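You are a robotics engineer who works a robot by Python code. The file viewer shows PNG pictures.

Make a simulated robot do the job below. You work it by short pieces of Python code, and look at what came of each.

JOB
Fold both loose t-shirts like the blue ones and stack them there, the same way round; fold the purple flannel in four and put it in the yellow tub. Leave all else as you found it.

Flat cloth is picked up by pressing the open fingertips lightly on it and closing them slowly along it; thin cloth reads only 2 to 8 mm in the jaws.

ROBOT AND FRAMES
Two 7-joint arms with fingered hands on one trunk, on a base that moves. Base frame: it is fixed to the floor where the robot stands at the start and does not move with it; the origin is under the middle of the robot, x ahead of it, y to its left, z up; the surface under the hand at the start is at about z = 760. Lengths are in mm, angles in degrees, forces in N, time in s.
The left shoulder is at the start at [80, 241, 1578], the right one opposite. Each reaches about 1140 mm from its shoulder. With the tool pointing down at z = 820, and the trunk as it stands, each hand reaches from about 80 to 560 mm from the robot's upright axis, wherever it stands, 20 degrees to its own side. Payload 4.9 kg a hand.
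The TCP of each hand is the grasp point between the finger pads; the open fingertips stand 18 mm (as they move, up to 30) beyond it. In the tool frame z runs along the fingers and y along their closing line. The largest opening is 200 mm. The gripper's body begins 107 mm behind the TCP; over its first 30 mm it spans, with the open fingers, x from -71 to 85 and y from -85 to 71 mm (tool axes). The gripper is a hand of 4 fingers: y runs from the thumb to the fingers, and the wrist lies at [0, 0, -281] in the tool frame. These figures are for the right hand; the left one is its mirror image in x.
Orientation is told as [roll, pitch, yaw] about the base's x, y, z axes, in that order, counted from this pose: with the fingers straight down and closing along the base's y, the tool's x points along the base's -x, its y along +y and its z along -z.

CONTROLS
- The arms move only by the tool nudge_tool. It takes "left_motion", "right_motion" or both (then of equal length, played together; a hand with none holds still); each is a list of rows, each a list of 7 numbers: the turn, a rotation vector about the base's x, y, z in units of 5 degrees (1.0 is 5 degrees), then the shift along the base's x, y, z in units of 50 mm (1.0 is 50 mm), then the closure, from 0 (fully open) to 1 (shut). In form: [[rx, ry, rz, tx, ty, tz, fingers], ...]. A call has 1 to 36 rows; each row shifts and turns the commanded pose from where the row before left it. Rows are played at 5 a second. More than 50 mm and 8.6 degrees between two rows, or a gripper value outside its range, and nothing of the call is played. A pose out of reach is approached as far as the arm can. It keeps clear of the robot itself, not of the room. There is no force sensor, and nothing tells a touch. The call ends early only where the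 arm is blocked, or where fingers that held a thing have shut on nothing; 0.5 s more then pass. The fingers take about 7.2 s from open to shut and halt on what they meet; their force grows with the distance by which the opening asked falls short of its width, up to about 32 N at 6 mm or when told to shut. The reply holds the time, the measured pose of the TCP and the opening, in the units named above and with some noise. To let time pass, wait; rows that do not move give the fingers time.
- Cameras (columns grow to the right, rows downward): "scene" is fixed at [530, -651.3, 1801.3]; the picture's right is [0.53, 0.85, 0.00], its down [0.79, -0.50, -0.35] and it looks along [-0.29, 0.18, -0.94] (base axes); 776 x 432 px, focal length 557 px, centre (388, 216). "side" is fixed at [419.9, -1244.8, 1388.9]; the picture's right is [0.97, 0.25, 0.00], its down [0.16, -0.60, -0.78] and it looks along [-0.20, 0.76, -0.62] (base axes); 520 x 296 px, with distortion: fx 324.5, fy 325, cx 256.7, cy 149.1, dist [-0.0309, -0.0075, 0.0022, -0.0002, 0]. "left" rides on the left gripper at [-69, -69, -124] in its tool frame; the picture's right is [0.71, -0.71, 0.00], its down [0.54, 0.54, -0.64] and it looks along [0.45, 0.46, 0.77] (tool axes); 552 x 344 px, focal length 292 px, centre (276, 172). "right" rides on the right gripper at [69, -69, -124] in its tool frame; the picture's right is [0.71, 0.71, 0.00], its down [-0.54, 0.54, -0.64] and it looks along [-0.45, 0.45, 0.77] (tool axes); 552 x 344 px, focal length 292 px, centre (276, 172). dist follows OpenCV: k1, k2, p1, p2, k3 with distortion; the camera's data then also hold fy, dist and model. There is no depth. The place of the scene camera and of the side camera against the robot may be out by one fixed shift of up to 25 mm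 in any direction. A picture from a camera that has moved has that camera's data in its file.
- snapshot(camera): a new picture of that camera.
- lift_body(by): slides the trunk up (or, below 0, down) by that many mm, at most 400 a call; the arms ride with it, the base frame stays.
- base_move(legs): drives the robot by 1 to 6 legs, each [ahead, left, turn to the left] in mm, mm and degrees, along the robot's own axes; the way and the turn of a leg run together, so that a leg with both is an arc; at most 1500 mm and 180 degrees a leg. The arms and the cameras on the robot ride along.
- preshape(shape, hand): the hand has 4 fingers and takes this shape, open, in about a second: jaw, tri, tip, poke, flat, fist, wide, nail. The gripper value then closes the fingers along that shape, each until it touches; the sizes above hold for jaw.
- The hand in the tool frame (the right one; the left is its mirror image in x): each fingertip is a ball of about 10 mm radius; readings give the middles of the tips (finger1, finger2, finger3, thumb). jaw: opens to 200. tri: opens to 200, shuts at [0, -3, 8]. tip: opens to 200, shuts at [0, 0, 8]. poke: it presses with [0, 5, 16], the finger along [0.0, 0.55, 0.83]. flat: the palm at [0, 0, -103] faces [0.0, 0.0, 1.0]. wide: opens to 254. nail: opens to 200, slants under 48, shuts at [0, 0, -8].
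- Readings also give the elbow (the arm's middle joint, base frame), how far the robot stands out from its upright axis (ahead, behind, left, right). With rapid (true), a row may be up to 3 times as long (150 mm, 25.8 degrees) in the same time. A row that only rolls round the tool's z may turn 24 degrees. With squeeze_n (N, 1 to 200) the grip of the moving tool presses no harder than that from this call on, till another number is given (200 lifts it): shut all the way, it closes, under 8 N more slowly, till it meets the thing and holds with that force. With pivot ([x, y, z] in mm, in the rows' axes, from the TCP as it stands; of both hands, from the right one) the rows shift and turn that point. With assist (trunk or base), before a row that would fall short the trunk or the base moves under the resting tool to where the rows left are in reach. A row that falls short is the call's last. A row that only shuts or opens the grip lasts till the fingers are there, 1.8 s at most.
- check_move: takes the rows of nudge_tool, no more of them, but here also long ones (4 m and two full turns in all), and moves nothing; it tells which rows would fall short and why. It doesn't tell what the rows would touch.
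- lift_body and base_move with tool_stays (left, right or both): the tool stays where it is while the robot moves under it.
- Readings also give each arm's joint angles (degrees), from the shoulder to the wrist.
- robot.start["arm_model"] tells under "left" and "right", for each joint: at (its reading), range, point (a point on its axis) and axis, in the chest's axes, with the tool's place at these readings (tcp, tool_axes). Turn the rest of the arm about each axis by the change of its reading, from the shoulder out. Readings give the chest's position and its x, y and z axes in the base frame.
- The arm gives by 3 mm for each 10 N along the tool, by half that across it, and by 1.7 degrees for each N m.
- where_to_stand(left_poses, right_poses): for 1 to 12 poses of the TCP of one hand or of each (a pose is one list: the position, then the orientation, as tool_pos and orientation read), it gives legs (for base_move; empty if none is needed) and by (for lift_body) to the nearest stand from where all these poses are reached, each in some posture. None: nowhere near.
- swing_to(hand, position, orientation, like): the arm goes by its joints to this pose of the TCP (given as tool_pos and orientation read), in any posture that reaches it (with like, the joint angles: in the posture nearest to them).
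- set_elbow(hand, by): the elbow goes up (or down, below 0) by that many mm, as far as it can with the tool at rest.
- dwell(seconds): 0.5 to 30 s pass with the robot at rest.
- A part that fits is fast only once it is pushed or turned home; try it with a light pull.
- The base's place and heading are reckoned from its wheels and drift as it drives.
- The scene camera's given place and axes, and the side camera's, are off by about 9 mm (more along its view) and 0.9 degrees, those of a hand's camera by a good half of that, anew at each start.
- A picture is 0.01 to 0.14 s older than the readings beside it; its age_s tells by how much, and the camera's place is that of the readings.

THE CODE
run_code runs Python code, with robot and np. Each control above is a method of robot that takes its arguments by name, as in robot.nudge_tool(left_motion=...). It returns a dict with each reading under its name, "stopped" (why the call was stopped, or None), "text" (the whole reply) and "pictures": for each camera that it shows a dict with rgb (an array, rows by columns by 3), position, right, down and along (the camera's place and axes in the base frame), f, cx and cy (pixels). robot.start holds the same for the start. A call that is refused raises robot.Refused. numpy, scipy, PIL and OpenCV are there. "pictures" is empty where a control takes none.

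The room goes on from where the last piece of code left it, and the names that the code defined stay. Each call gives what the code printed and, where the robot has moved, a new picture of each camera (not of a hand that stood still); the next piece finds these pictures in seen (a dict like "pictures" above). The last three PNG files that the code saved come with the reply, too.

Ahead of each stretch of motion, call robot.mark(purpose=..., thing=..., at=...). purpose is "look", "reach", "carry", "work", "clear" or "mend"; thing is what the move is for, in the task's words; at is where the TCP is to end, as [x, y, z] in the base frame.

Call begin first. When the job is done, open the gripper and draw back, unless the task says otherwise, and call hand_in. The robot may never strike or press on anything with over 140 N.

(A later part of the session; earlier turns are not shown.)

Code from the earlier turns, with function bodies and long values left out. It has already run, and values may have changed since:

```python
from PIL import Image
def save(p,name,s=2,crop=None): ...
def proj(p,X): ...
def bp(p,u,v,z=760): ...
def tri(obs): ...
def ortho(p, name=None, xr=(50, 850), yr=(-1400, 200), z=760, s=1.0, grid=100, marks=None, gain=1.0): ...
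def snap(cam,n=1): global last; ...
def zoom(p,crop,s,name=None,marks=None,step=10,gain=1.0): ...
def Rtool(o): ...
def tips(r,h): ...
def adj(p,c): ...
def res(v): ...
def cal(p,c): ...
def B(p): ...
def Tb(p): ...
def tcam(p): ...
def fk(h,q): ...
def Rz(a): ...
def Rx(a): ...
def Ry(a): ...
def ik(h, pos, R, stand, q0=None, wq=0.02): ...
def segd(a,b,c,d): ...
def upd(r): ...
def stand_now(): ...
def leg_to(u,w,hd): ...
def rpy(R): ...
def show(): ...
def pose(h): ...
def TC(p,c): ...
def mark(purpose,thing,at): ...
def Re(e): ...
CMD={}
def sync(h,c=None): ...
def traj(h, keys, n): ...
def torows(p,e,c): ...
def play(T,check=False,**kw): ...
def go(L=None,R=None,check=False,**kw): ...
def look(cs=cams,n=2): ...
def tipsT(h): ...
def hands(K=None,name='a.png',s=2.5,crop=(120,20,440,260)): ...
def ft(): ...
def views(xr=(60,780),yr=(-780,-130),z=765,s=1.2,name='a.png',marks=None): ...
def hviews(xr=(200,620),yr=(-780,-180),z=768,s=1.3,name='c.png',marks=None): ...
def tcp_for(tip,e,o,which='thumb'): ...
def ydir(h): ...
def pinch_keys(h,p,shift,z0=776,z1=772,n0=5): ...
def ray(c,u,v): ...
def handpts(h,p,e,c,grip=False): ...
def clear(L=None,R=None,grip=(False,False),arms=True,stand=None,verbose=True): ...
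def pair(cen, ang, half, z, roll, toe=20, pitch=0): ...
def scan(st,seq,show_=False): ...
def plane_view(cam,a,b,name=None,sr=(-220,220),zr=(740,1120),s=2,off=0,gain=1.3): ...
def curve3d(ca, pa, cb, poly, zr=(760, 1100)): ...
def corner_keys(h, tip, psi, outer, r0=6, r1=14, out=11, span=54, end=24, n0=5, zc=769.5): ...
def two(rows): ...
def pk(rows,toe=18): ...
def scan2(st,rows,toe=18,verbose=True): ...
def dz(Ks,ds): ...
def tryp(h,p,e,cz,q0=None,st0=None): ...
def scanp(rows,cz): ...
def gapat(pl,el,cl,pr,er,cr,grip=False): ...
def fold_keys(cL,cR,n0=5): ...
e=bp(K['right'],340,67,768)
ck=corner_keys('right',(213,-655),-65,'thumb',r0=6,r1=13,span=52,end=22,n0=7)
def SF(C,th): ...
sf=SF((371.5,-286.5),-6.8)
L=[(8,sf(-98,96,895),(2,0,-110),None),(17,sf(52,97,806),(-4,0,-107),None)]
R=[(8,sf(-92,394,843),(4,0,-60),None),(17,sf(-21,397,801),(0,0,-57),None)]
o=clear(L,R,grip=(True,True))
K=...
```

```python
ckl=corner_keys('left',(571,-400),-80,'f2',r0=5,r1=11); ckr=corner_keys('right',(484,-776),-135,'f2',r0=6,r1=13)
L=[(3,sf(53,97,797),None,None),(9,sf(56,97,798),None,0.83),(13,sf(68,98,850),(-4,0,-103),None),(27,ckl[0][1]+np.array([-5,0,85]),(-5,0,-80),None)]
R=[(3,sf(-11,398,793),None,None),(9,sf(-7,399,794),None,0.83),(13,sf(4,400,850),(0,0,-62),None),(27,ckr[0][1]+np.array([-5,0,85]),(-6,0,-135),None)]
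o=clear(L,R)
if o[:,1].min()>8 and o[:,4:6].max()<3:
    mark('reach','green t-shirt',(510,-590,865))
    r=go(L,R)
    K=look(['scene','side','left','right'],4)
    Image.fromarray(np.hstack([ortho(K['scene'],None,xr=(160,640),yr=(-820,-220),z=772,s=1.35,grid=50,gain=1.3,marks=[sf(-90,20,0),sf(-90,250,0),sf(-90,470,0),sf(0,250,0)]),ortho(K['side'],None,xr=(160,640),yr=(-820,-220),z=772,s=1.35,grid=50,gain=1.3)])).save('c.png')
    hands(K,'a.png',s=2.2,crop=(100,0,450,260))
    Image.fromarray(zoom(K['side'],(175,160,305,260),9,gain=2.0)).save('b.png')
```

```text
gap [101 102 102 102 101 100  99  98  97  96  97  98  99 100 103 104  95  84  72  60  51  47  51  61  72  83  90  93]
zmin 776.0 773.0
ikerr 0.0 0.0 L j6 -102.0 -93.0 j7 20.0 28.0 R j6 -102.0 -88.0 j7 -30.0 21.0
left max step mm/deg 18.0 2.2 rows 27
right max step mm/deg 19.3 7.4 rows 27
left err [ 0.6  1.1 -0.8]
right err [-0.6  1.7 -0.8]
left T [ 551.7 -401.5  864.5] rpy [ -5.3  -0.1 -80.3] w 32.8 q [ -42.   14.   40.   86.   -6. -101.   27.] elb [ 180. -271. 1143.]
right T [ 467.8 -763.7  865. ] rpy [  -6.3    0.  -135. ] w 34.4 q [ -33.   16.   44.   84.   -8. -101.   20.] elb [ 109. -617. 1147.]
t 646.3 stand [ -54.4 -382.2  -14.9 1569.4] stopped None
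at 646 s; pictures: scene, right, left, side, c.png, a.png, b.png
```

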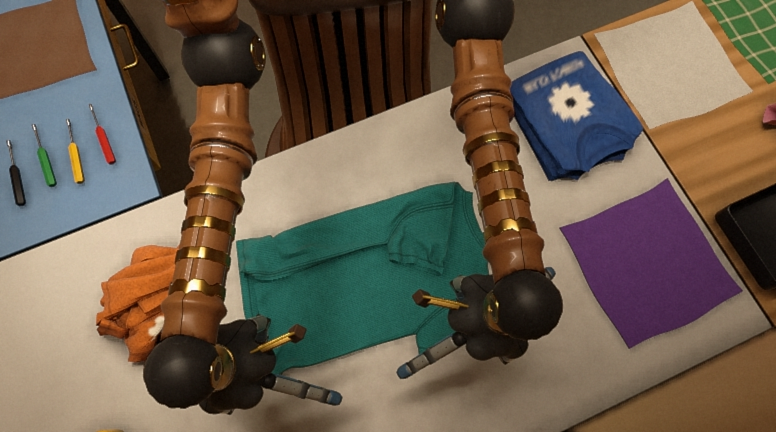

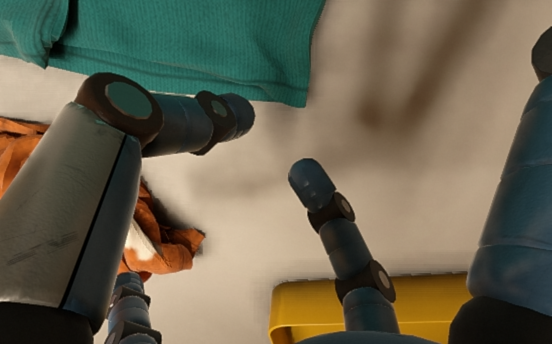

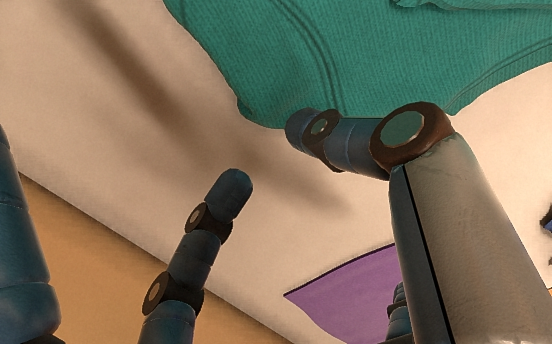

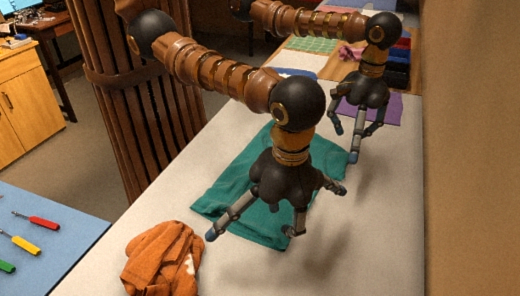

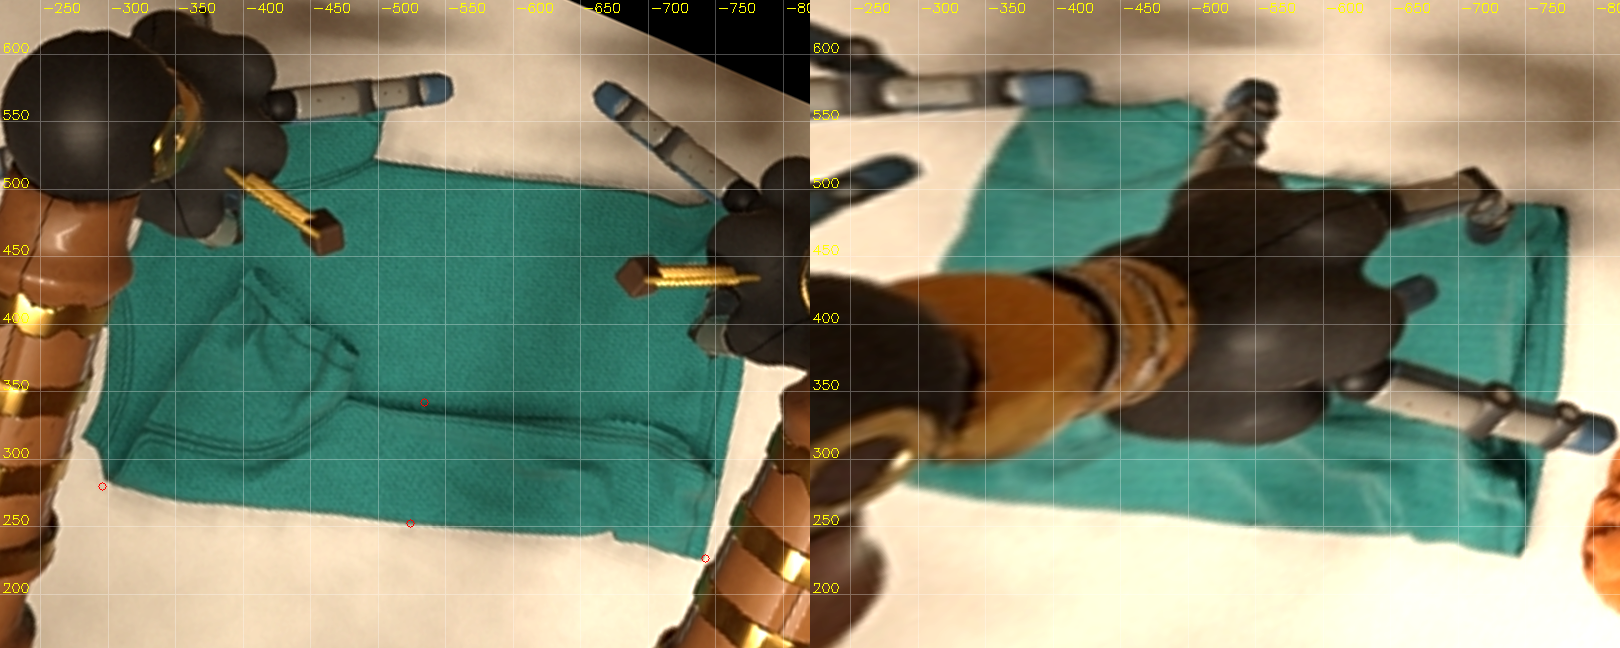

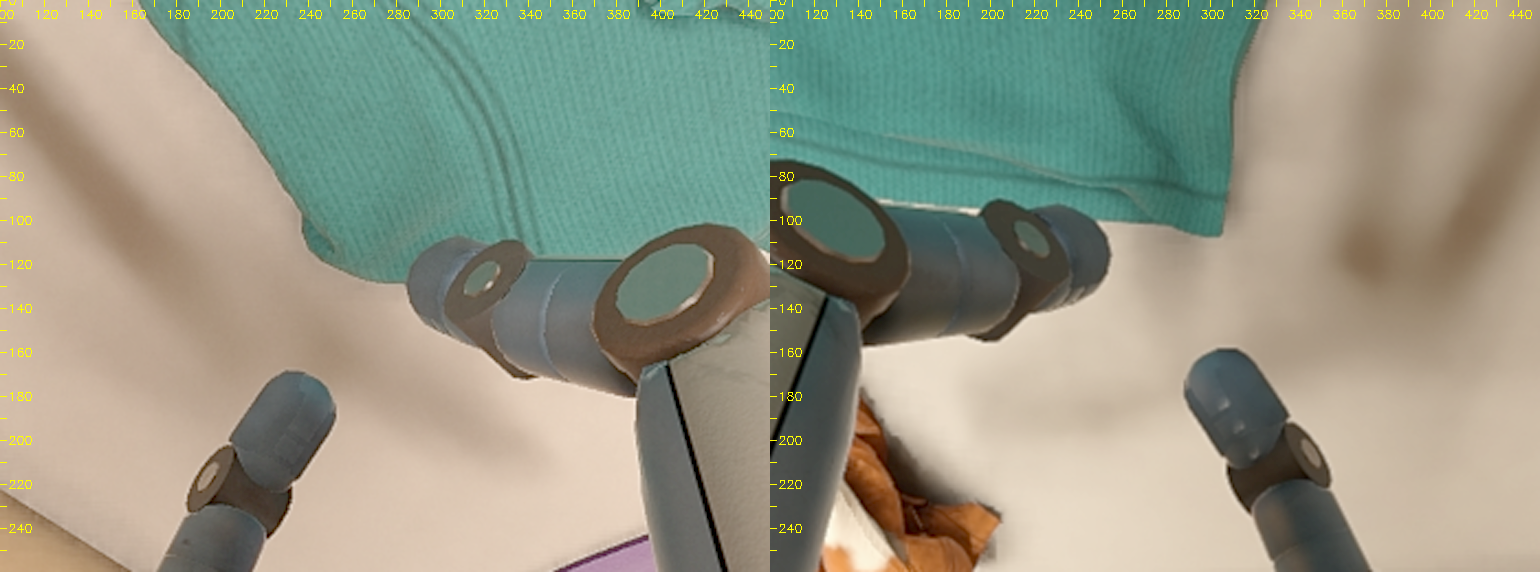

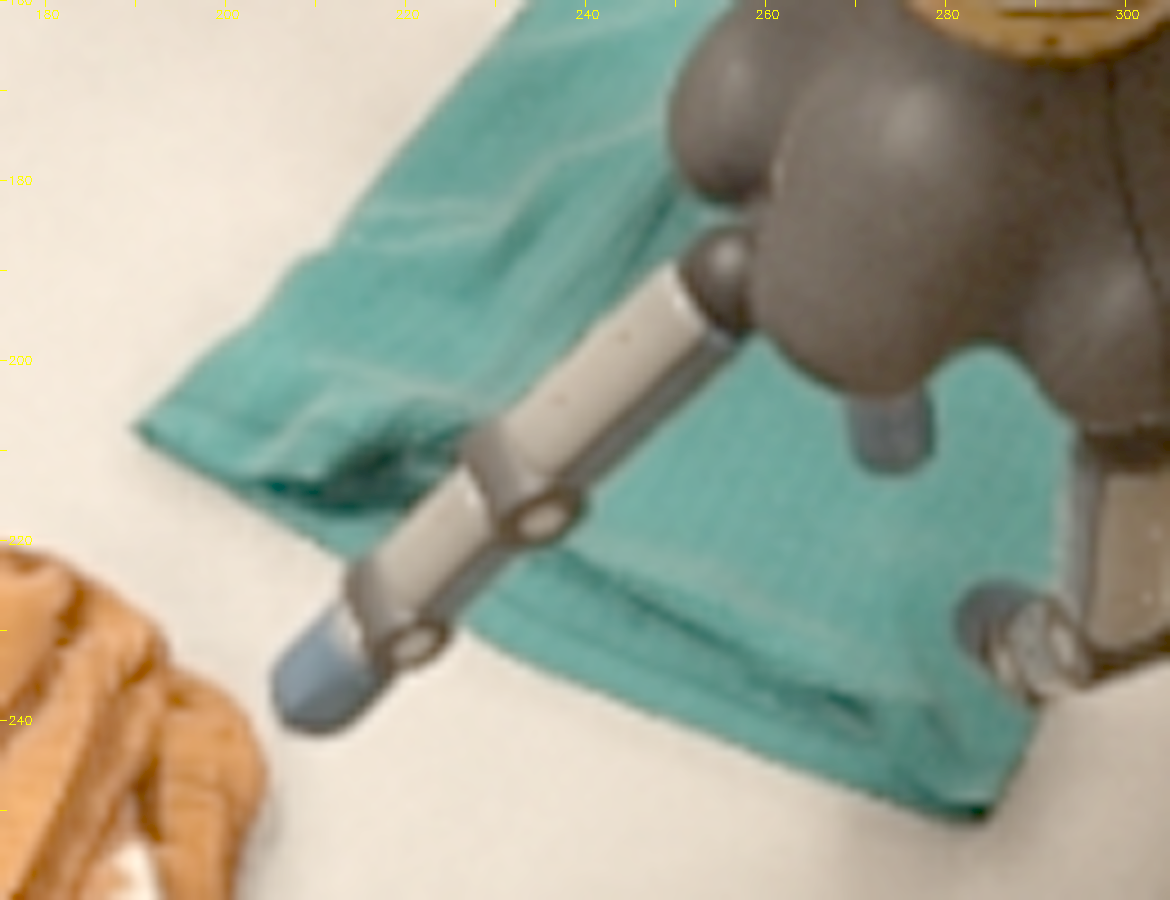

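```python
tl=bp(K['left'],239,107,769); tr=bp(K['right'],305,107,767); print(tl,tr)
L=corner_keys('left',tl[:2],-80,'f2',r0=5,r1=11); R=corner_keys('right',tr[:2],-135,'f2',r0=6,r1=13)
pl=L[2][1]; pr=R[2][1]
L+=[(22,pl+np.array([-10,2,50]),(-7,0,-82),None)]; R+=[(22,pr+np.array([-2,-8,32]),(-8,0,-135),None)]
o=clear(L,R); print(pl,pr)
if o[:,1].min()>8 and o[:,4:6].max()<3:
    r=go(L,R,squeeze_n=9)
    K=look(['scene','side','left','right'],2); print(tipsT('left'),tipsT('right'))
    hands(K,'a.png',s=2.2,crop=(100,0,450,260))
```

```text
[ 569.2 -408.   769. ] [ 487.  -775.4  767. ]
gap [93 92 90 88 86 84 83 81 79 77 75 72 70 70 70 70 70 70 71 73 76 80 81]
zmin 755.0 755.0
ikerr 0.0 0.0 L j6 -101.0 -88.0 j7 26.0 28.0 R j6 -101.0 -88.0 j7 18.0 20.0
[ 536.4 -413.8  777.5] [ 463.8 -752.1  777.8]
left max step mm/deg 25.0 1.4 rows 22
right max step mm/deg 25.0 1.6 rows 22
left err [ 0.2  1.6 -1.1]
right err [-0.6  2.1 -1.1]
left T [ 526.6 -410.3  826.4] rpy [ -7.1  -0.2 -82.2] w 20.8 q [-42.  12.  38.  82.  -4. -97.  28.] elb [ 172. -261. 1139.]
right T [ 461.2 -758.1  808.7] rpy [  -8.1    0.1 -134.9] w 19.6 q [-31.  16.  43.  76.  -8. -95.  20.] elb [ 111. -622. 1147.]
t 651.1 stand [ -54.3 -382.2  -14.9 1569.4] stopped None
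[[ 541.6 -524.6  819.8]
 [ 536.4 -409.2  822.3]
 [ 510.3 -295.9  819.9]
 [ 513.7 -411.9  824.1]] [[ 541.5 -675.7  802.9]
 [ 466.8 -763.1  805.3]
 [ 379.7 -838.9  802.7]
 [ 451.8 -749.4  806.6]]
at 651 s; pictures: scene, right, left, side, a.png
```

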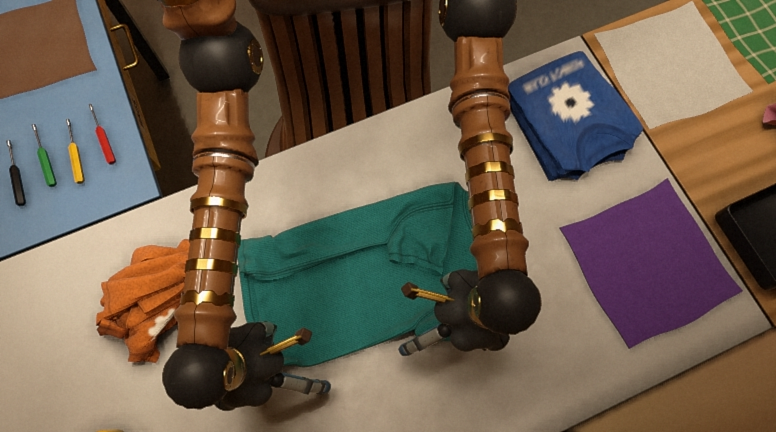

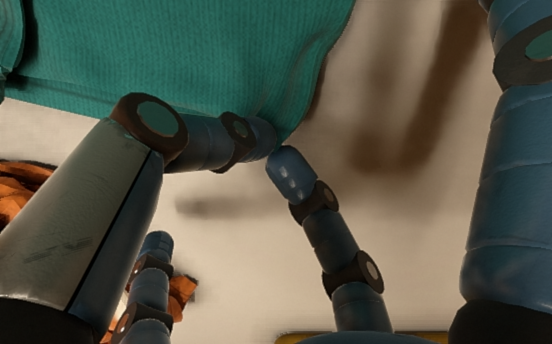

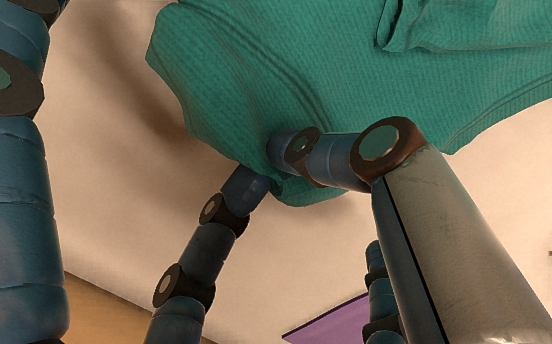

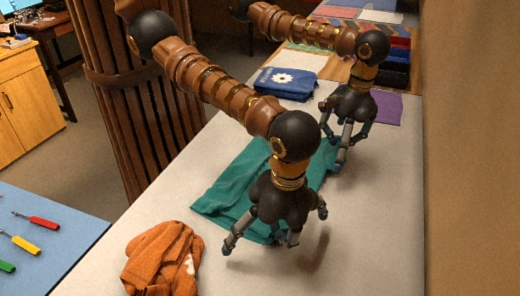

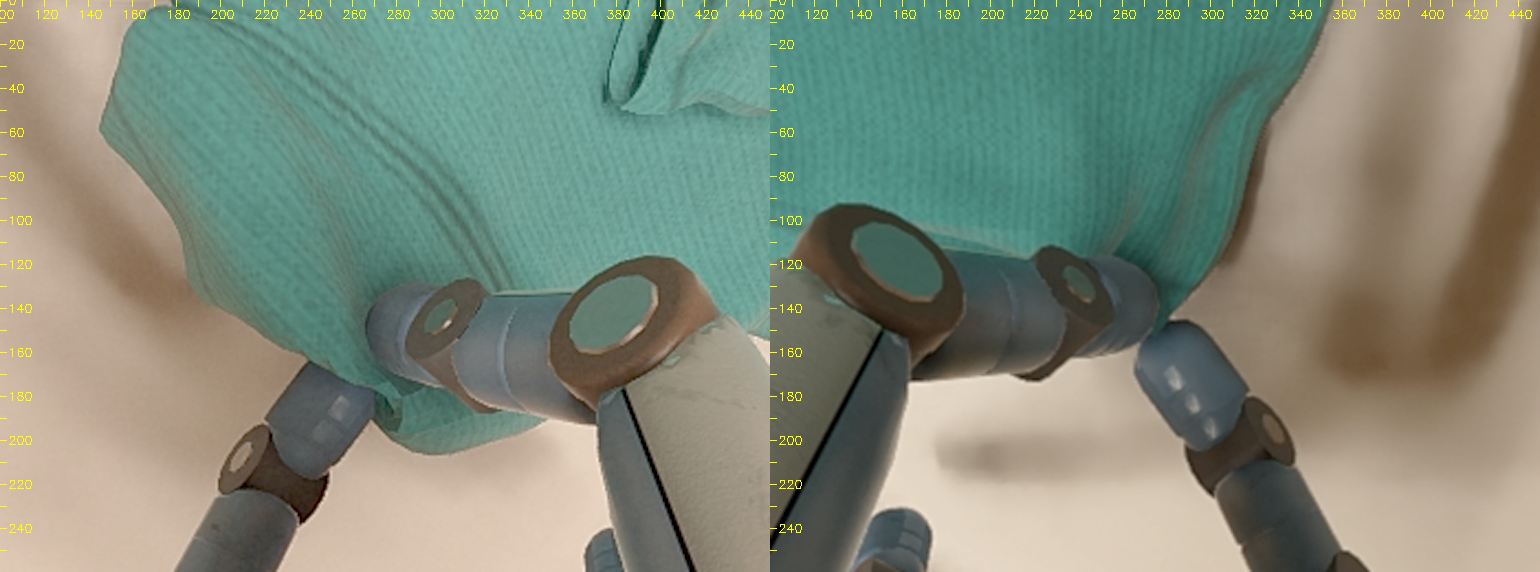

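```python
L=[(8,sf(98,101,868),(-2,0,-86),None),(17,sf(5,98,816),(4,0,-90),None)]
R=[(8,sf(94,464,834),(-3,0,-98),None),(17,sf(24,467,803),(0,0,-58),None)]
o=clear(L,R,grip=(True,True))
if o[:,1].min()>8 and o[:,4:6].max()<3:
    mark('work','green t-shirt',L[-1][1])
    r=go(L,R)
    K=look(['scene','side','left','right'],3)
    Image.fromarray(np.hstack([ortho(K['scene'],None,xr=(160,560),yr=(-820,-220),z=772,s=1.35,grid=50,gain=1.3,marks=[sf(90,20,0),sf(90,250,0),sf(90,470,0),sf(0,250,0)]),ortho(K['side'],None,xr=(160,560),yr=(-820,-220),z=772,s=1.35,grid=50,gain=1.3,marks=[sf(90,20,0),sf(90,250,0),sf(90,470,0)])])).save('c.png')
```

```text
gap [102 102 102 103 106 108 105 104 105 107 111 116 122 128 134 139 143 145]
zmin 795.0 783.0
ikerr 0.0 0.0 L j6 -101.0 -88.0 j7 29.0 49.0 R j6 -97.0 -90.0 j7 -42.0 20.0
left max step mm/deg 16.0 1.1 rows 17
right max step mm/deg 11.5 6.2 rows 17
left err [ 0.4  1.4 -0.9]
right err [-1.   1.8 -0.8]
left T [ 365.3 -383.   815.1] rpy [  3.7  -0.1 -90.3] w 20.8 q [-57. -17.  24. 106.   4. -88.  49.] elb [  71.  -78. 1129.]
right T [ 339.  -751.3  802.2] rpy [ -0.1  -0.  -57.8] w 19.6 q [-39.  -9.  35.  98.   5. -90. -43.] elb [ -66. -674. 1122.]
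t 655.1 stand [ -54.3 -382.2  -14.9 1568.6] stopped None
at 655 s; pictures: scene, right, left, side, c.png
```

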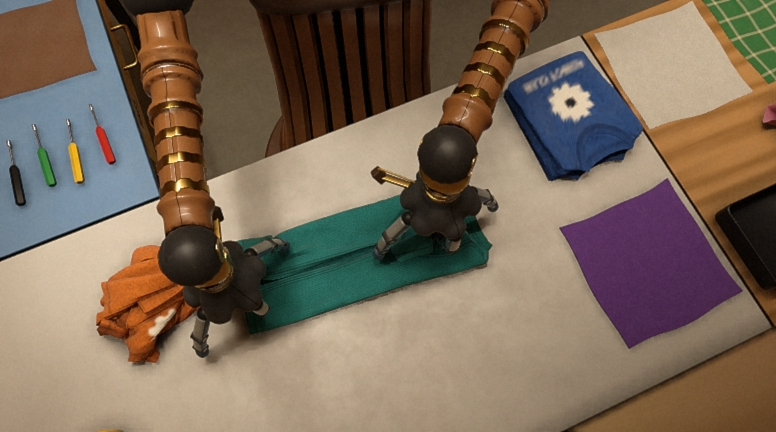

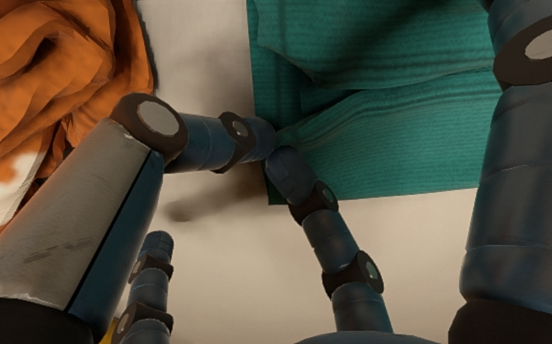

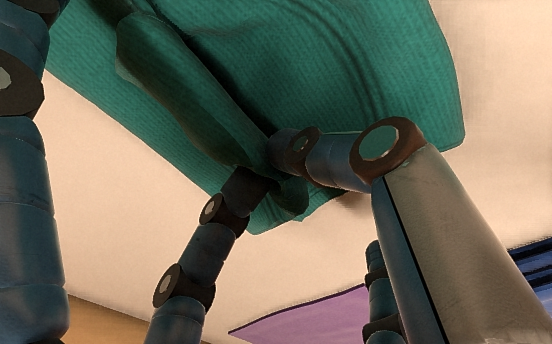

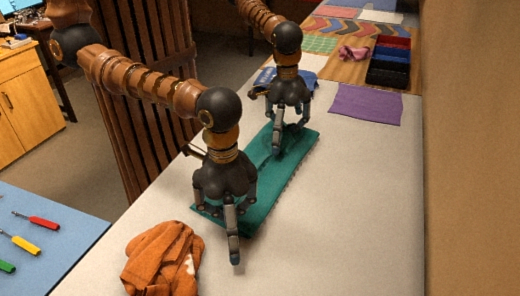

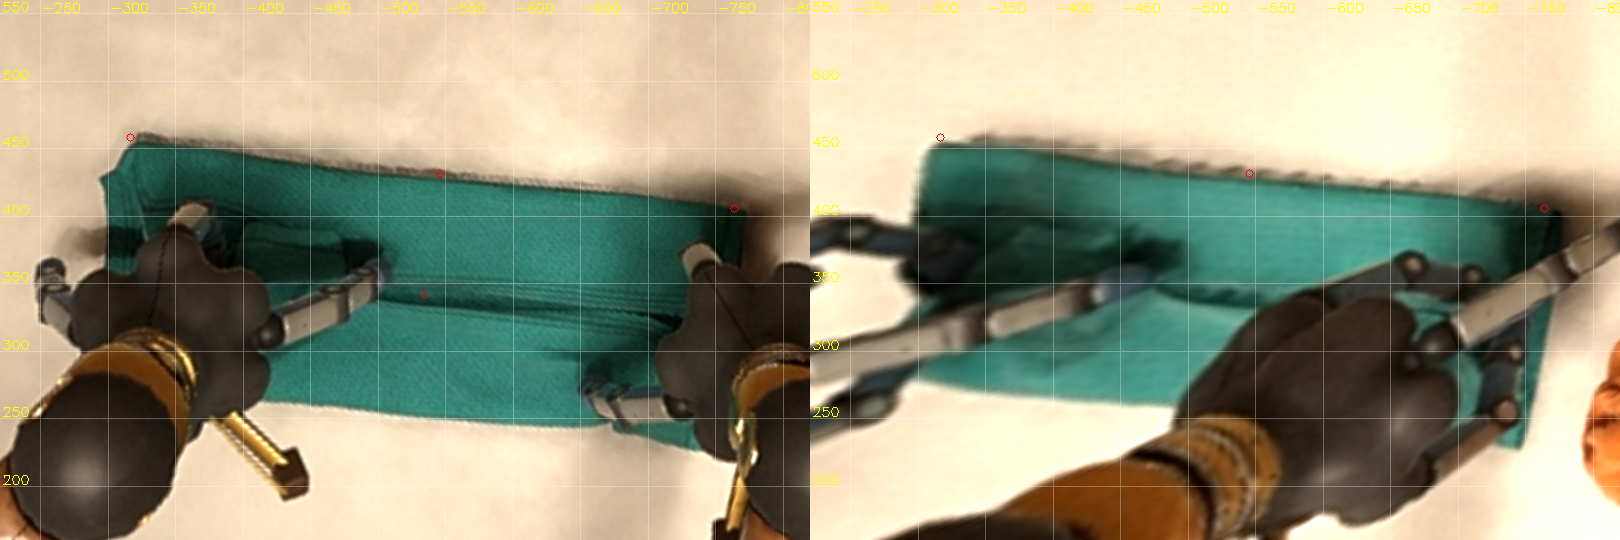

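```python
print(sf(-90,470,0),sf(48,477,0))
for ps in (-45,-50,-55,-60):
    a=corner_keys('left',sf(48,478,0)[:2],ps,'thumb',r0=7,r1=13,span=50,end=20); b=corner_keys('right',(227,-742),ps,'thumb',r0=7,r1=13,span=52,end=22)
    print(ps,[round(gapat(a[i][1],a[i][2],a[i][3],b[i][1],b[i][2],b[i][3],i==2)) for i in range(3)],a[2][1].round(),b[2][1].round())
    for k in (0,2): print('  ',tryp('left',tuple(a[k][1].round()),a[k][2],1569))
```

```text
[ 226.5 -742.5    0. ] [ 362.7 -765.8    0. ]
-45 [-7, -5, -5] [ 383. -746.  778.] [ 249. -720.  778.]
   l (np.float64(372.0), np.float64(-758.0), np.float64(781.0)) cz1569 err 0 q [-60  34  19  40 -18 -75 109] elb [ 176 -441 1221]
   l (np.float64(383.0), np.float64(-746.0), np.float64(778.0)) cz1569 err 0 q [-59  36  16  35 -23 -75 113] elb [ 181 -451 1231]
-50 [-3, -3, -3] [ 385. -748.  778.] [ 251. -722.  778.]
   l (np.float64(372.0), np.float64(-759.0), np.float64(781.0)) cz1569 err 0 q [-60  34  19  40 -18 -75 104] elb [ 174 -438 1219]
   l (np.float64(385.0), np.float64(-748.0), np.float64(778.0)) cz1569 err 0 q [-59  35  16  36 -22 -74 108] elb [ 179 -447 1227]
-55 [-3, -3, -4] [ 386. -750.  778.] [ 252. -724.  778.]
   l (np.float64(373.0), np.float64(-759.0), np.float64(781.0)) cz1569 err 0 q [-60  33  18  41 -17 -75  99] elb [ 173 -435 1216]
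   l (np.float64(386.0), np.float64(-750.0), np.float64(778.0)) cz1569 err 0 q [-59  34  15  38 -22 -74 103] elb [ 177 -443 1223]
-60 [-3, -3, -4] [ 388. -752.  778.] [ 254. -727.  778.]
   l (np.float64(374.0), np.float64(-760.0), np.float64(781.0)) cz1569 err 0 q [-60  33  18  42 -17 -74  94] elb [ 172 -432 1214]
   l (np.float64(388.0), np.float64(-752.0), np.float64(778.0)) cz1569 err 0 q [-59  34  15  39 -22 -73  98] elb [ 175 -439 1219]
at 655 s; pictures: none, as the robot has not moved
```

```python
for pl_ in (-48,-55,-62):
  for pr_ in (-48,-55,-62):
    s=''
    for (l0,l1,r0,r1) in[(4,7,15,19),(3,5,18,22),(5,8,20,24)]:
        a=corner_keys('left',sf(52,478,0)[:2],pl_,'thumb',r0=l0,r1=l1,span=48,end=18); b=corner_keys('right',(227,-742),pr_,'thumb',r0=r0,r1=r1,span=50,end=20)
        s+=str([round(gapat(a[i][1],a[i][2],a[i][3],b[i][1],b[i][2],b[i][3],i==2)) for i in range(3)])
    print(pl_,pr_,s)
```

```text
-48 -48 [11, 15, 16][16, 21, 21][15, 20, 18]
-48 -55 [12, 17, 20][16, 21, 26][15, 20, 24]
-48 -62 [14, 19, 20][17, 23, 27][16, 21, 24]
-55 -48 [20, 21, 17][24, 26, 21][23, 26, 19]
-55 -55 [23, 23, 23][28, 31, 34][27, 31, 31]
-55 -62 [24, 24, 25][29, 33, 35][28, 33, 33]
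-62 -48 [21, 21, 19][25, 27, 23][23, 24, 21]
-62 -55 [23, 23, 24][31, 32, 35][30, 31, 32]
-62 -62 [25, 25, 25][33, 34, 36][33, 33, 34]
at 655 s; pictures: none, as the robot has not moved
```

```python
a=corner_keys('left',sf(52,478,0)[:2],-54,'thumb',r0=5,r1=8,span=48,end=18); b=corner_keys('right',(227,-742),-54,'thumb',r0=17,r1=21,span=50,end=20)
L=[(3,sf(0,98,809),None,None),(9,sf(-10,98,809),None,0.82),(13,sf(-30,100,860),(2,0,-88),None),(22,(410,-560,900),(0,0,-66),None),(31,a[0][1]+np.array([4,0,75]),(3,0,-54),0.86)]
R=[(3,sf(21,467,795),None,None),(9,sf(18,468,796),None,0.83),(13,sf(8,470,852),(3,0,-57),None),(22,b[0][1]+np.array([-4,0,85]),(18,0,-54),None),(31,b[0][1]+np.array([-4,0,75]),(18,0,-54),0.85)]
o=clear(L,R)
if o[:,1].min()>8 and o[:,4:6].max()<3:
    mark('reach','green t-shirt',(315,-742,857))
    r=go(L,R)
    K=look(['scene','side','left','right'],4)
    Image.fromarray(np.hstack([ortho(K['scene'],None,xr=(160,560),yr=(-820,-220),z=775,s=1.35,grid=50,gain=1.3),ortho(K['side'],None,xr=(160,560),yr=(-820,-220),z=775,s=1.35,grid=50,gain=1.3)])).save('c.png')
    hands(K,'a.png',s=2.2,crop=(100,0,450,260))
```

```text
gap [118 118 118 117 117 116 116 115 114 114 112 111 111 114 120 131 138 127 119 110 107 106 103  95  78  59  47  47  51  43  36  32]
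zmin 787.0 775.0
ikerr 0.0 0.0 L j6 -103.0 -87.0 j7 50.0 96.0 R j6 -94.0 -76.0 j7 -46.0 -42.0
left max step mm/deg 30.7 3.1 rows 31
right max step mm/deg 19.1 2.3 rows 31
left err [ 0.5  0.8 -1.5]
right err [-1.1  1.1 -0.8]
left T [ 381.  -759.3  853.6] rpy [  3.   -0.1 -54.5] w 28.8 q [-60.  30.  19.  58. -12. -86.  95.] elb [ 162. -415. 1201.]
right T [ 230.5 -734.7  859.2] rpy [ 17.9   0.  -54. ] w 30.4 q [-31. -34.  28. 119.  28. -76. -46.] elb [-245. -715. 1177.]
t 661.9 stand [ -54.3 -382.2  -14.9 1569. ] stopped None
at 662 s; pictures: scene, right, left, side, c.png, a.png
```

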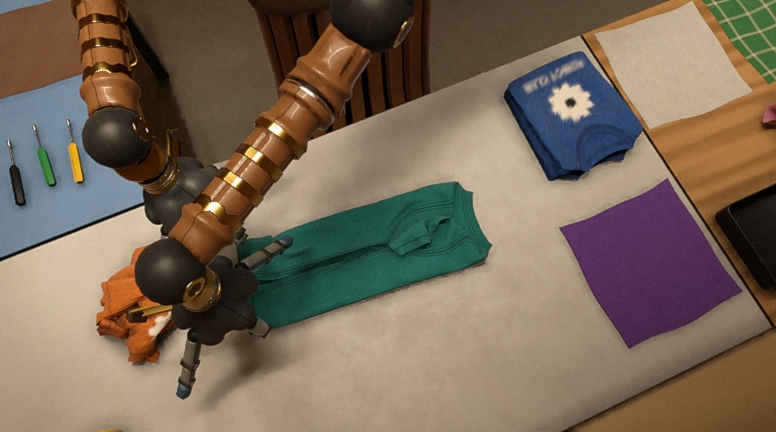

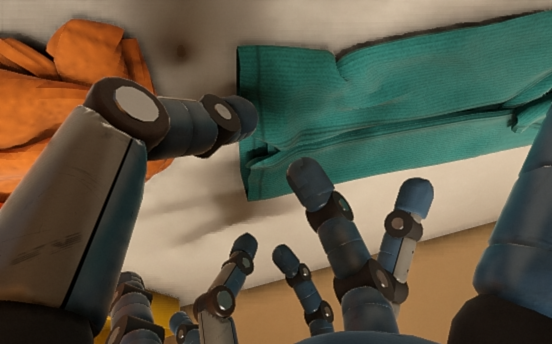

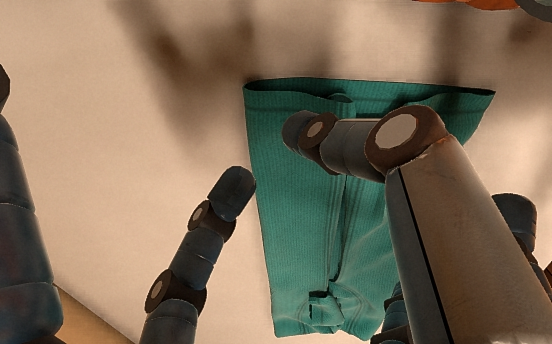

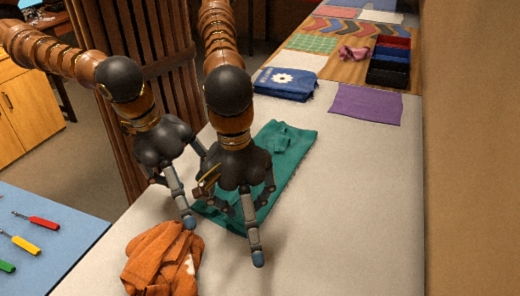

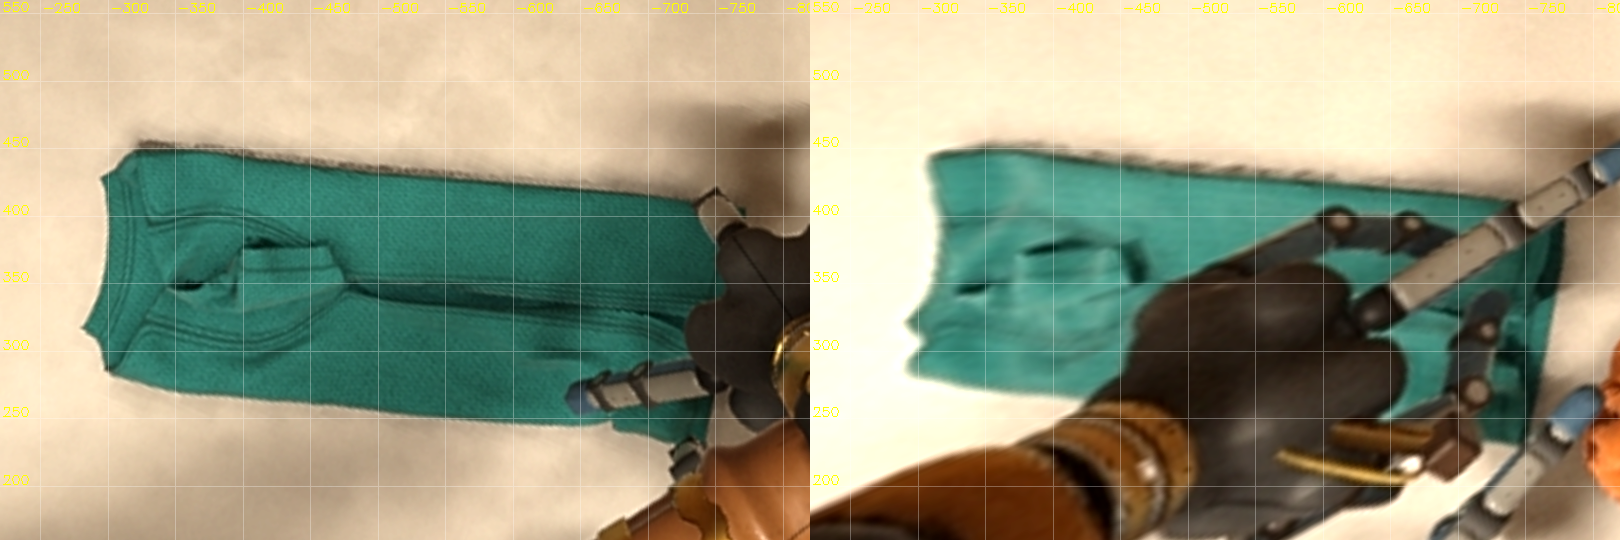

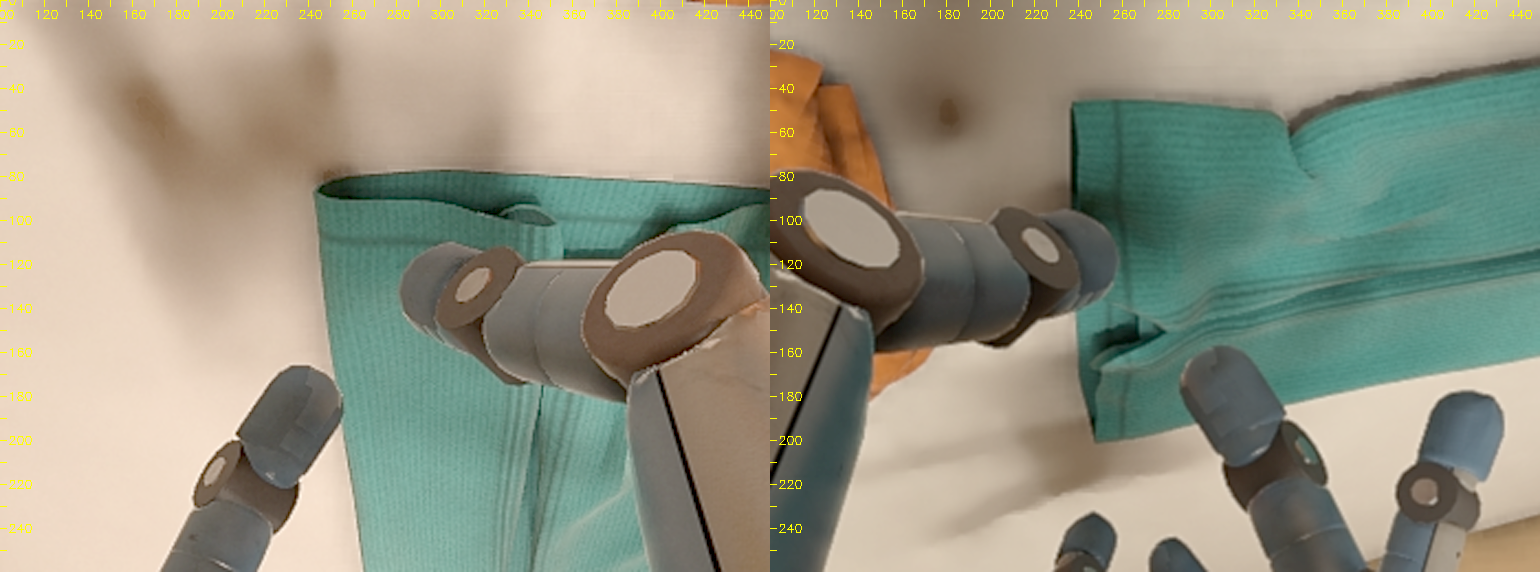

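```python
fc=bp(K['left'],243,86,769); he=bp(K['left'],300,77.5,763); nc=bp(K['right'],237,46,766); print(fc,he,nc,bp(K['left'],495,92,766))
ex=(fc-nc)[:2]; ex/=np.linalg.norm(ex)
t=fc[:2]-36*ex; t[1]=he[1]+(t[0]-he[0])*ex[1]/ex[0]; print(t)
L=corner_keys('left',t,-54,'thumb',r0=5,r1=8,out=17,span=52,end=16); R=corner_keys('right',nc[:2],-54,'thumb',r0=17,r1=21,span=50,end=20)
pl=L[2][1]; pr=R[2][1]; print(pl,pr,L[0][1])
L+=[(23,pl+np.array([6,14,50]),(3,0,-54),None)]; R+=[(23,pr+np.array([-5,12,50]),(18,0,-54),None)]
o=clear(L,R)
if o[:,1].min()>8 and o[:,4:6].max()<3:
    r=go(L,R,squeeze_n=9)
    K=look(['scene','side','left','right'],2); print(tipsT('left'),tipsT('right'))
    hands(K,'a.png',s=2.2,crop=(100,0,450,260))
    Image.fromarray(zoom(K['side'],(160,130,310,270),6.5,gain=1.7)).save('b.png')
```

```text
[ 401.7 -769.7  769. ] [ 360.2 -767.8  763. ] [ 218.4 -737.   766. ] [ 222.  -739.1  766. ]
[ 366.3 -768.9]
[ 387.1 -753.8  777. ] [ 240.6 -720.9  778.9] [ 372.9 -764.1  780.2]
gap [32 31 29 26 23 21 22 23 25 27 28 30 31 32 32 32 32 32 33 36 39 41 43 44]
zmin 755.0 755.0
ikerr 0.0 0.0 L j6 -87.0 -73.0 j7 94.0 100.0 R j6 -75.0 -63.0 j7 -50.0 -44.0
left max step mm/deg 22.0 1.2 rows 23
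right max step mm/deg 21.8 0.9 rows 23
left err [-0.9 -0.8 -7.1]
right err [-0.5 -0.1 -6.6]
left T [ 392.2 -740.5  819.9] rpy [  3.5   0.  -54.3] w 4.0 q [-58.  29.  19.  54. -12. -82.  94.] elb [ 169. -407. 1197.]
right T [ 235.1 -709.   822.3] rpy [ 18.6  -0.2 -54. ] w 0.0 q [-30. -33.  24. 114.  26. -70. -45.] elb [-240. -709. 1174.]
t 666.7 stand [ -54.3 -382.2  -14.9 1569. ] stopped stopped in row 22 (right hand): the held thing left the tool; the commanded pose is now the measured one
[[ 476.6 -858.3  831.8]
 [ 402.9 -733.3  812.2]
 [ 307.  -623.2  833.6]
 [ 384.5 -746.5  811.4]] [[ 146.2 -593.2  833.7]
 [ 245.2 -702.8  816.9]
 [ 317.4 -827.8  833.3]
 [ 229.6 -712.4  812.3]]
at 667 s; pictures: scene, right, left, side, a.png, b.png
```

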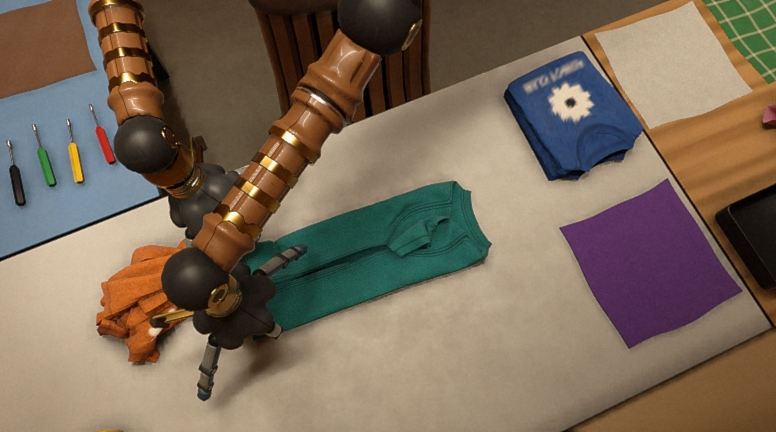

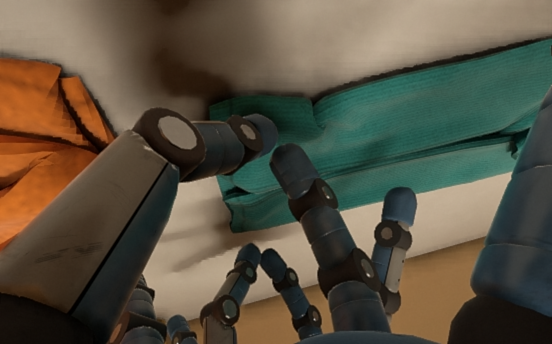

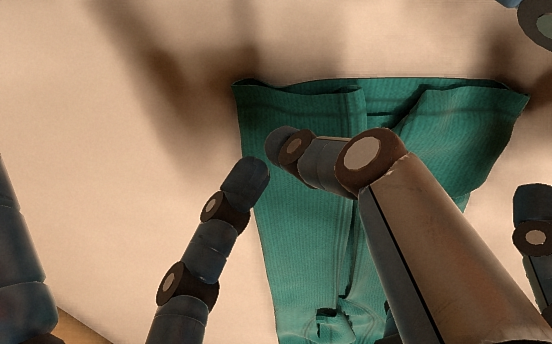

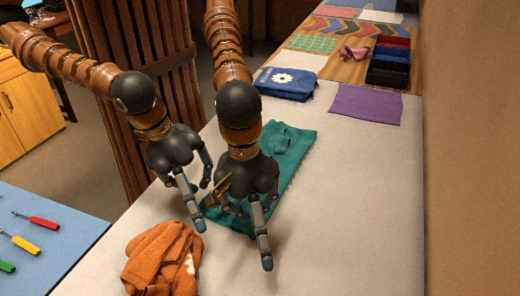

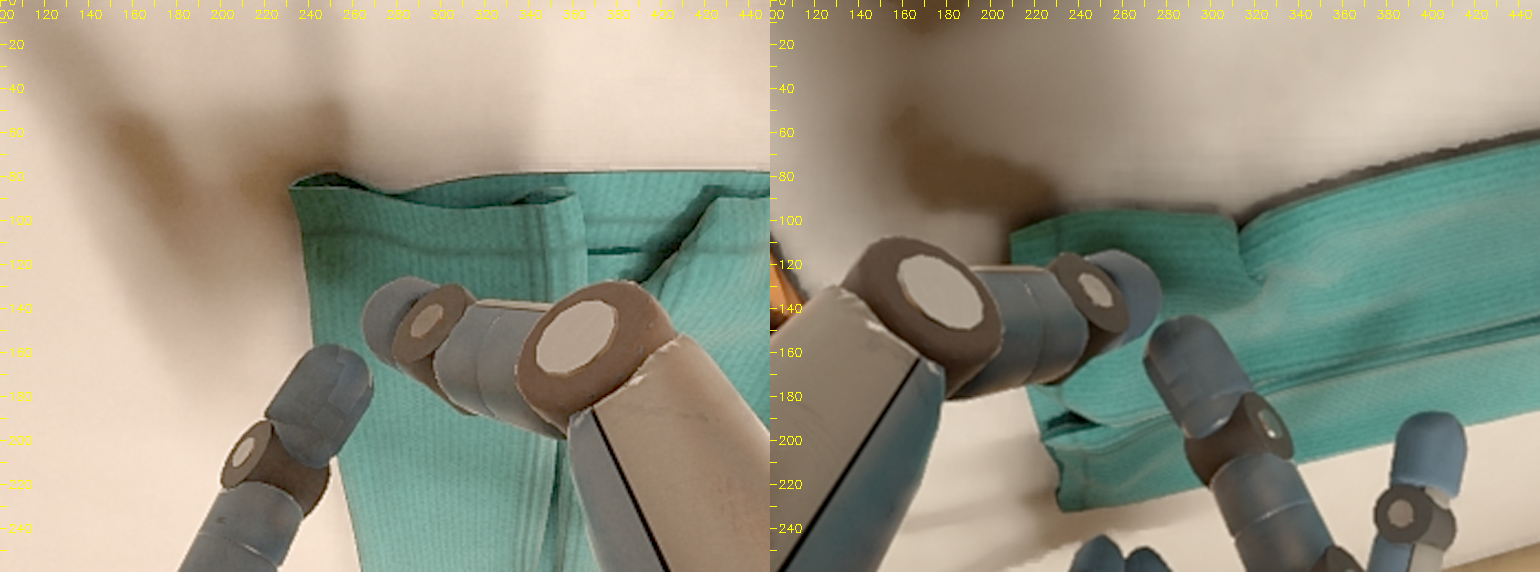

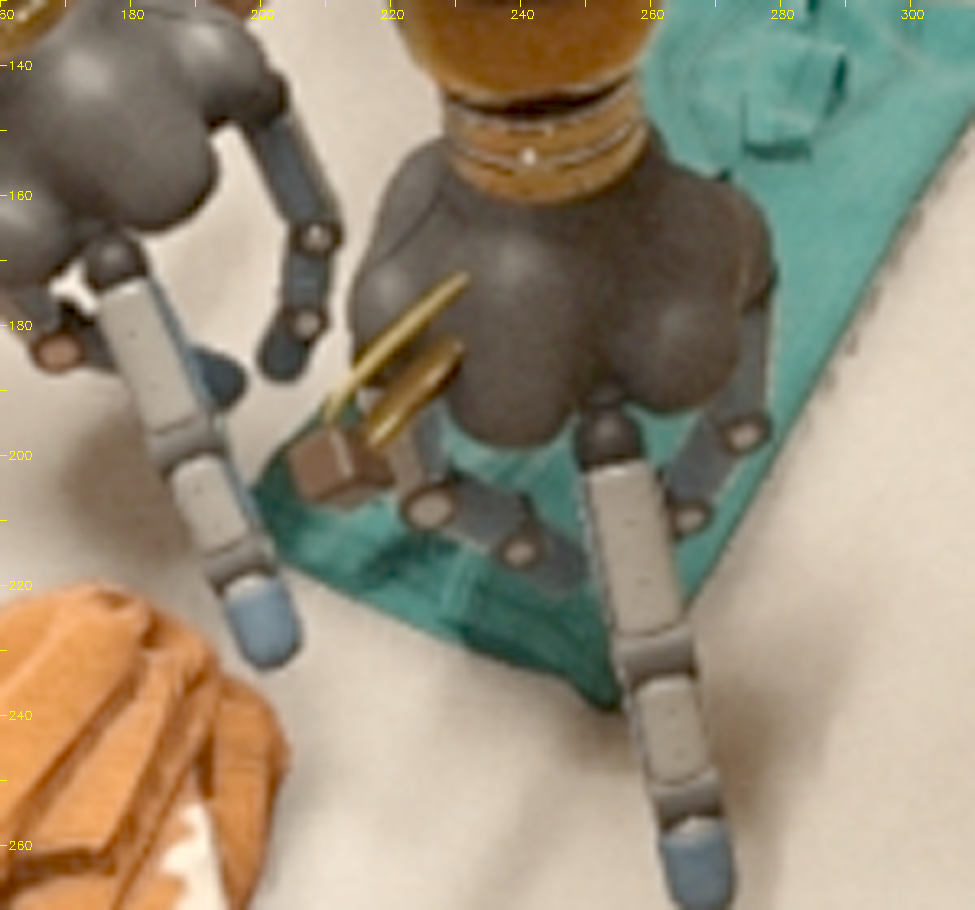

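```python
sync('left'); sync('right'); print(CMD)
fc=bp(K['left'],232,85,769); nc=bp(K['right'],210,105,767); print(fc,nc,bp(K['left'],528,96,767),bp(K['left'],250,250,769),bp(K['right'],290,96,767))
for pl_ in (-80,-88,-96,-104):
  s=''
  for pr_ in (-54,-60,-66):
        a=corner_keys('left',(408,-754),pl_,'f2',r0=10,r1=19); b=corner_keys('right',(231,-722),pr_,'thumb',r0=9,r1=18)
        s+=str([round(gapat(a[i][1],a[i][2],a[i][3],b[i][1],b[i][2],b[i][3],i==2)) for i in range(3)])
  print(pl_,s,tryp('left',tuple(a[2][1].round().tolist()),a[2][2],1515))
```

```text
{'left': {'p': array([ 392.2, -740.5,  819.9]), 'e': array([  3.5,   0. , -54.3]), 'c': 1.0}, 'right': {'p': array([ 235.1, -709. ,  822.3]), 'e': array([ 18.6,  -0.2, -54. ]), 'c': 1.0}}
[ 412.2 -767.2  769. ] [ 235.7 -737.2  767. ] [ 237.2 -736.2  767. ] [ 438.5 -592.3  769. ] [ 244.7 -685.3  767. ]
-80 [38, 33, 27][50, 45, 39][56, 52, 51] l (377.0, -760.0, 779.0) cz1515 err 0 q [-51  36  22  42   3 -86  58] elb [ 225 -435 1179]
-88 [39, 37, 32][44, 42, 44][49, 48, 52] l (376.0, -755.0, 779.0) cz1515 err 0 q [-50  38  20  39   3 -87  51] elb [ 232 -441 1186]
-96 [30, 28, 37][36, 33, 49][42, 40, 46] l (376.0, -751.0, 779.0) cz1515 err 0 q [-49  40  19  36   1 -88  44] elb [ 239 -449 1196]
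-104 [23, 22, 38][30, 27, 36][36, 34, 34] l (377.0, -746.0, 779.0) cz1515 err 0 q [-48  41  17  32   0 -88  38] elb [ 245 -456 1205]
at 667 s; pictures: none, as the robot has not moved
```

```python
a=corner_keys('left',(414,-752),-103,'f2',r0=10,r1=19); b=corner_keys('right',(236,-731),-58,'thumb',r0=8,r1=16)
L=[(9,a[0][1]+np.array([4,0,98]),(-10,0,-103),0.83)]; R=[(9,b[0][1]+np.array([-4,0,98]),(10,0,-58),0.83)]
o=clear(L,R)
if o[:,1].min()>8 and o[:,4:6].max()<3:
    mark('mend','green t-shirt',(325,-735,779))
    r=go(L,R); r=upd(robot.lift_body(by=-55)); sync('left'); sync('right'); show()
    K=look(['left','right'],3)
    hands(K,'b.png',s=2.2,crop=(100,0,450,260))
    L=corner_keys('left',(414,-752),-103,'f2',r0=10,r1=19,n0=4); R=corner_keys('right',(236,-731),-58,'thumb',r0=8,r1=16,n0=4)
    pl=L[2][1]; pr=R[2][1]; print(pl,pr)
    L+=[(22,pl+np.array([10,12,52]),(-16,0,-105),None)]; R+=[(22,pr+np.array([-6,10,52]),(15,0,-62),None)]
    o=clear(L,R)
    if o[:,1].min()>8 and o[:,4:6].max()<3:
        r=go(L,R,squeeze_n=9)
        K=look(['scene','side','left','right'],2); print(tipsT('left'),tipsT('right'))
        hands(K,'a.png',s=2.2,crop=(100,0,450,260))
```

```text
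gap [43 43 46 47 43 42 39 38 37 37]
zmin 799.0 800.0
ikerr 0.0 0.0 L j6 -94.0 -83.0 j7 41.0 94.0 R j6 -87.0 -70.0 j7 -45.0 -37.0
left max step mm/deg 10.4 8.4 rows 9
right max step mm/deg 9.9 1.6 rows 9
left err [0.3 1.2 1.4]
right err [ 0.4 -0.2  0.1]
left T [ 404.5 -747.6  882. ] rpy [ -10.1   -0.2 -103. ] w 33.6 q [-49.  34.  13.  53.  -0. -94.  41.] elb [ 216. -424. 1223.]
right T [ 244.8 -723.4  879.8] rpy [ 10.    0.2 -57.9] w 34.8 q [-31. -28.  26. 122.  18. -88. -38.] elb [-209. -703. 1158.]
t 669.6 stand [ -54.3 -382.2  -14.9 1569. ] stopped None
left T [ 404.4 -747.6  826.5] rpy [ -10.1   -0.1 -103. ] w 33.6 q [-50.  35.  14.  53.  -1. -94.  41.] elb [ 215. -426. 1169.]
right T [ 244.7 -723.2  825.5] rpy [ 10.    0.1 -57.9] w 34.8 q [-31. -29.  26. 122.  18. -88. -37.] elb [-210. -704. 1104.]
t 670.9 stand [ -54.3 -382.2  -14.9 1514. ] stopped None
[ 383.  -744.8  778.6] [ 263.5 -713.8  778.2]
gap [38 37 34 31 29 27 26 26 26 27 28 27 27 27 27 27 27 27 27 27 28 29 30]
zmin 755.0 755.0
ikerr 0.0 0.0 L j6 -99.0 -87.0 j7 38.0 41.0 R j6 -87.0 -75.0 j7 -39.0 -32.0
left max step mm/deg 15.1 2.1 rows 22
right max step mm/deg 15.0 1.9 rows 22
left err [-0.2  0.5  0.3]
right err [-0.5  0.3 -0.6]
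left T [ 392.8 -732.4  830.9] rpy [ -16.1   -0.1 -104.8] w 21.2 q [-49.  35.  14.  51.   2. -98.  38.] elb [ 222. -427. 1172.]
right T [ 257.  -703.5  829.6] rpy [ 15.    0.  -62.2] w 19.2 q [-29. -30.  22. 123.  19. -82. -33.] elb [-221. -696. 1107.]
t 675.7 stand [ -54.3 -382.2  -14.9 1514. ] stopped None
[[ 361.8 -843.4  825.7]
 [ 402.3 -734.8  826. ]
 [ 420.7 -619.6  825. ]
 [ 380.  -729.   830.7]] [[ 205.2 -600.9  823.7]
 [ 265.3 -698.5  829.2]
 [ 312.  -805.4  823.5]
 [ 247.8 -707.8  822.1]]
at 676 s; pictures: scene, right, left, side, b.png, a.png
```

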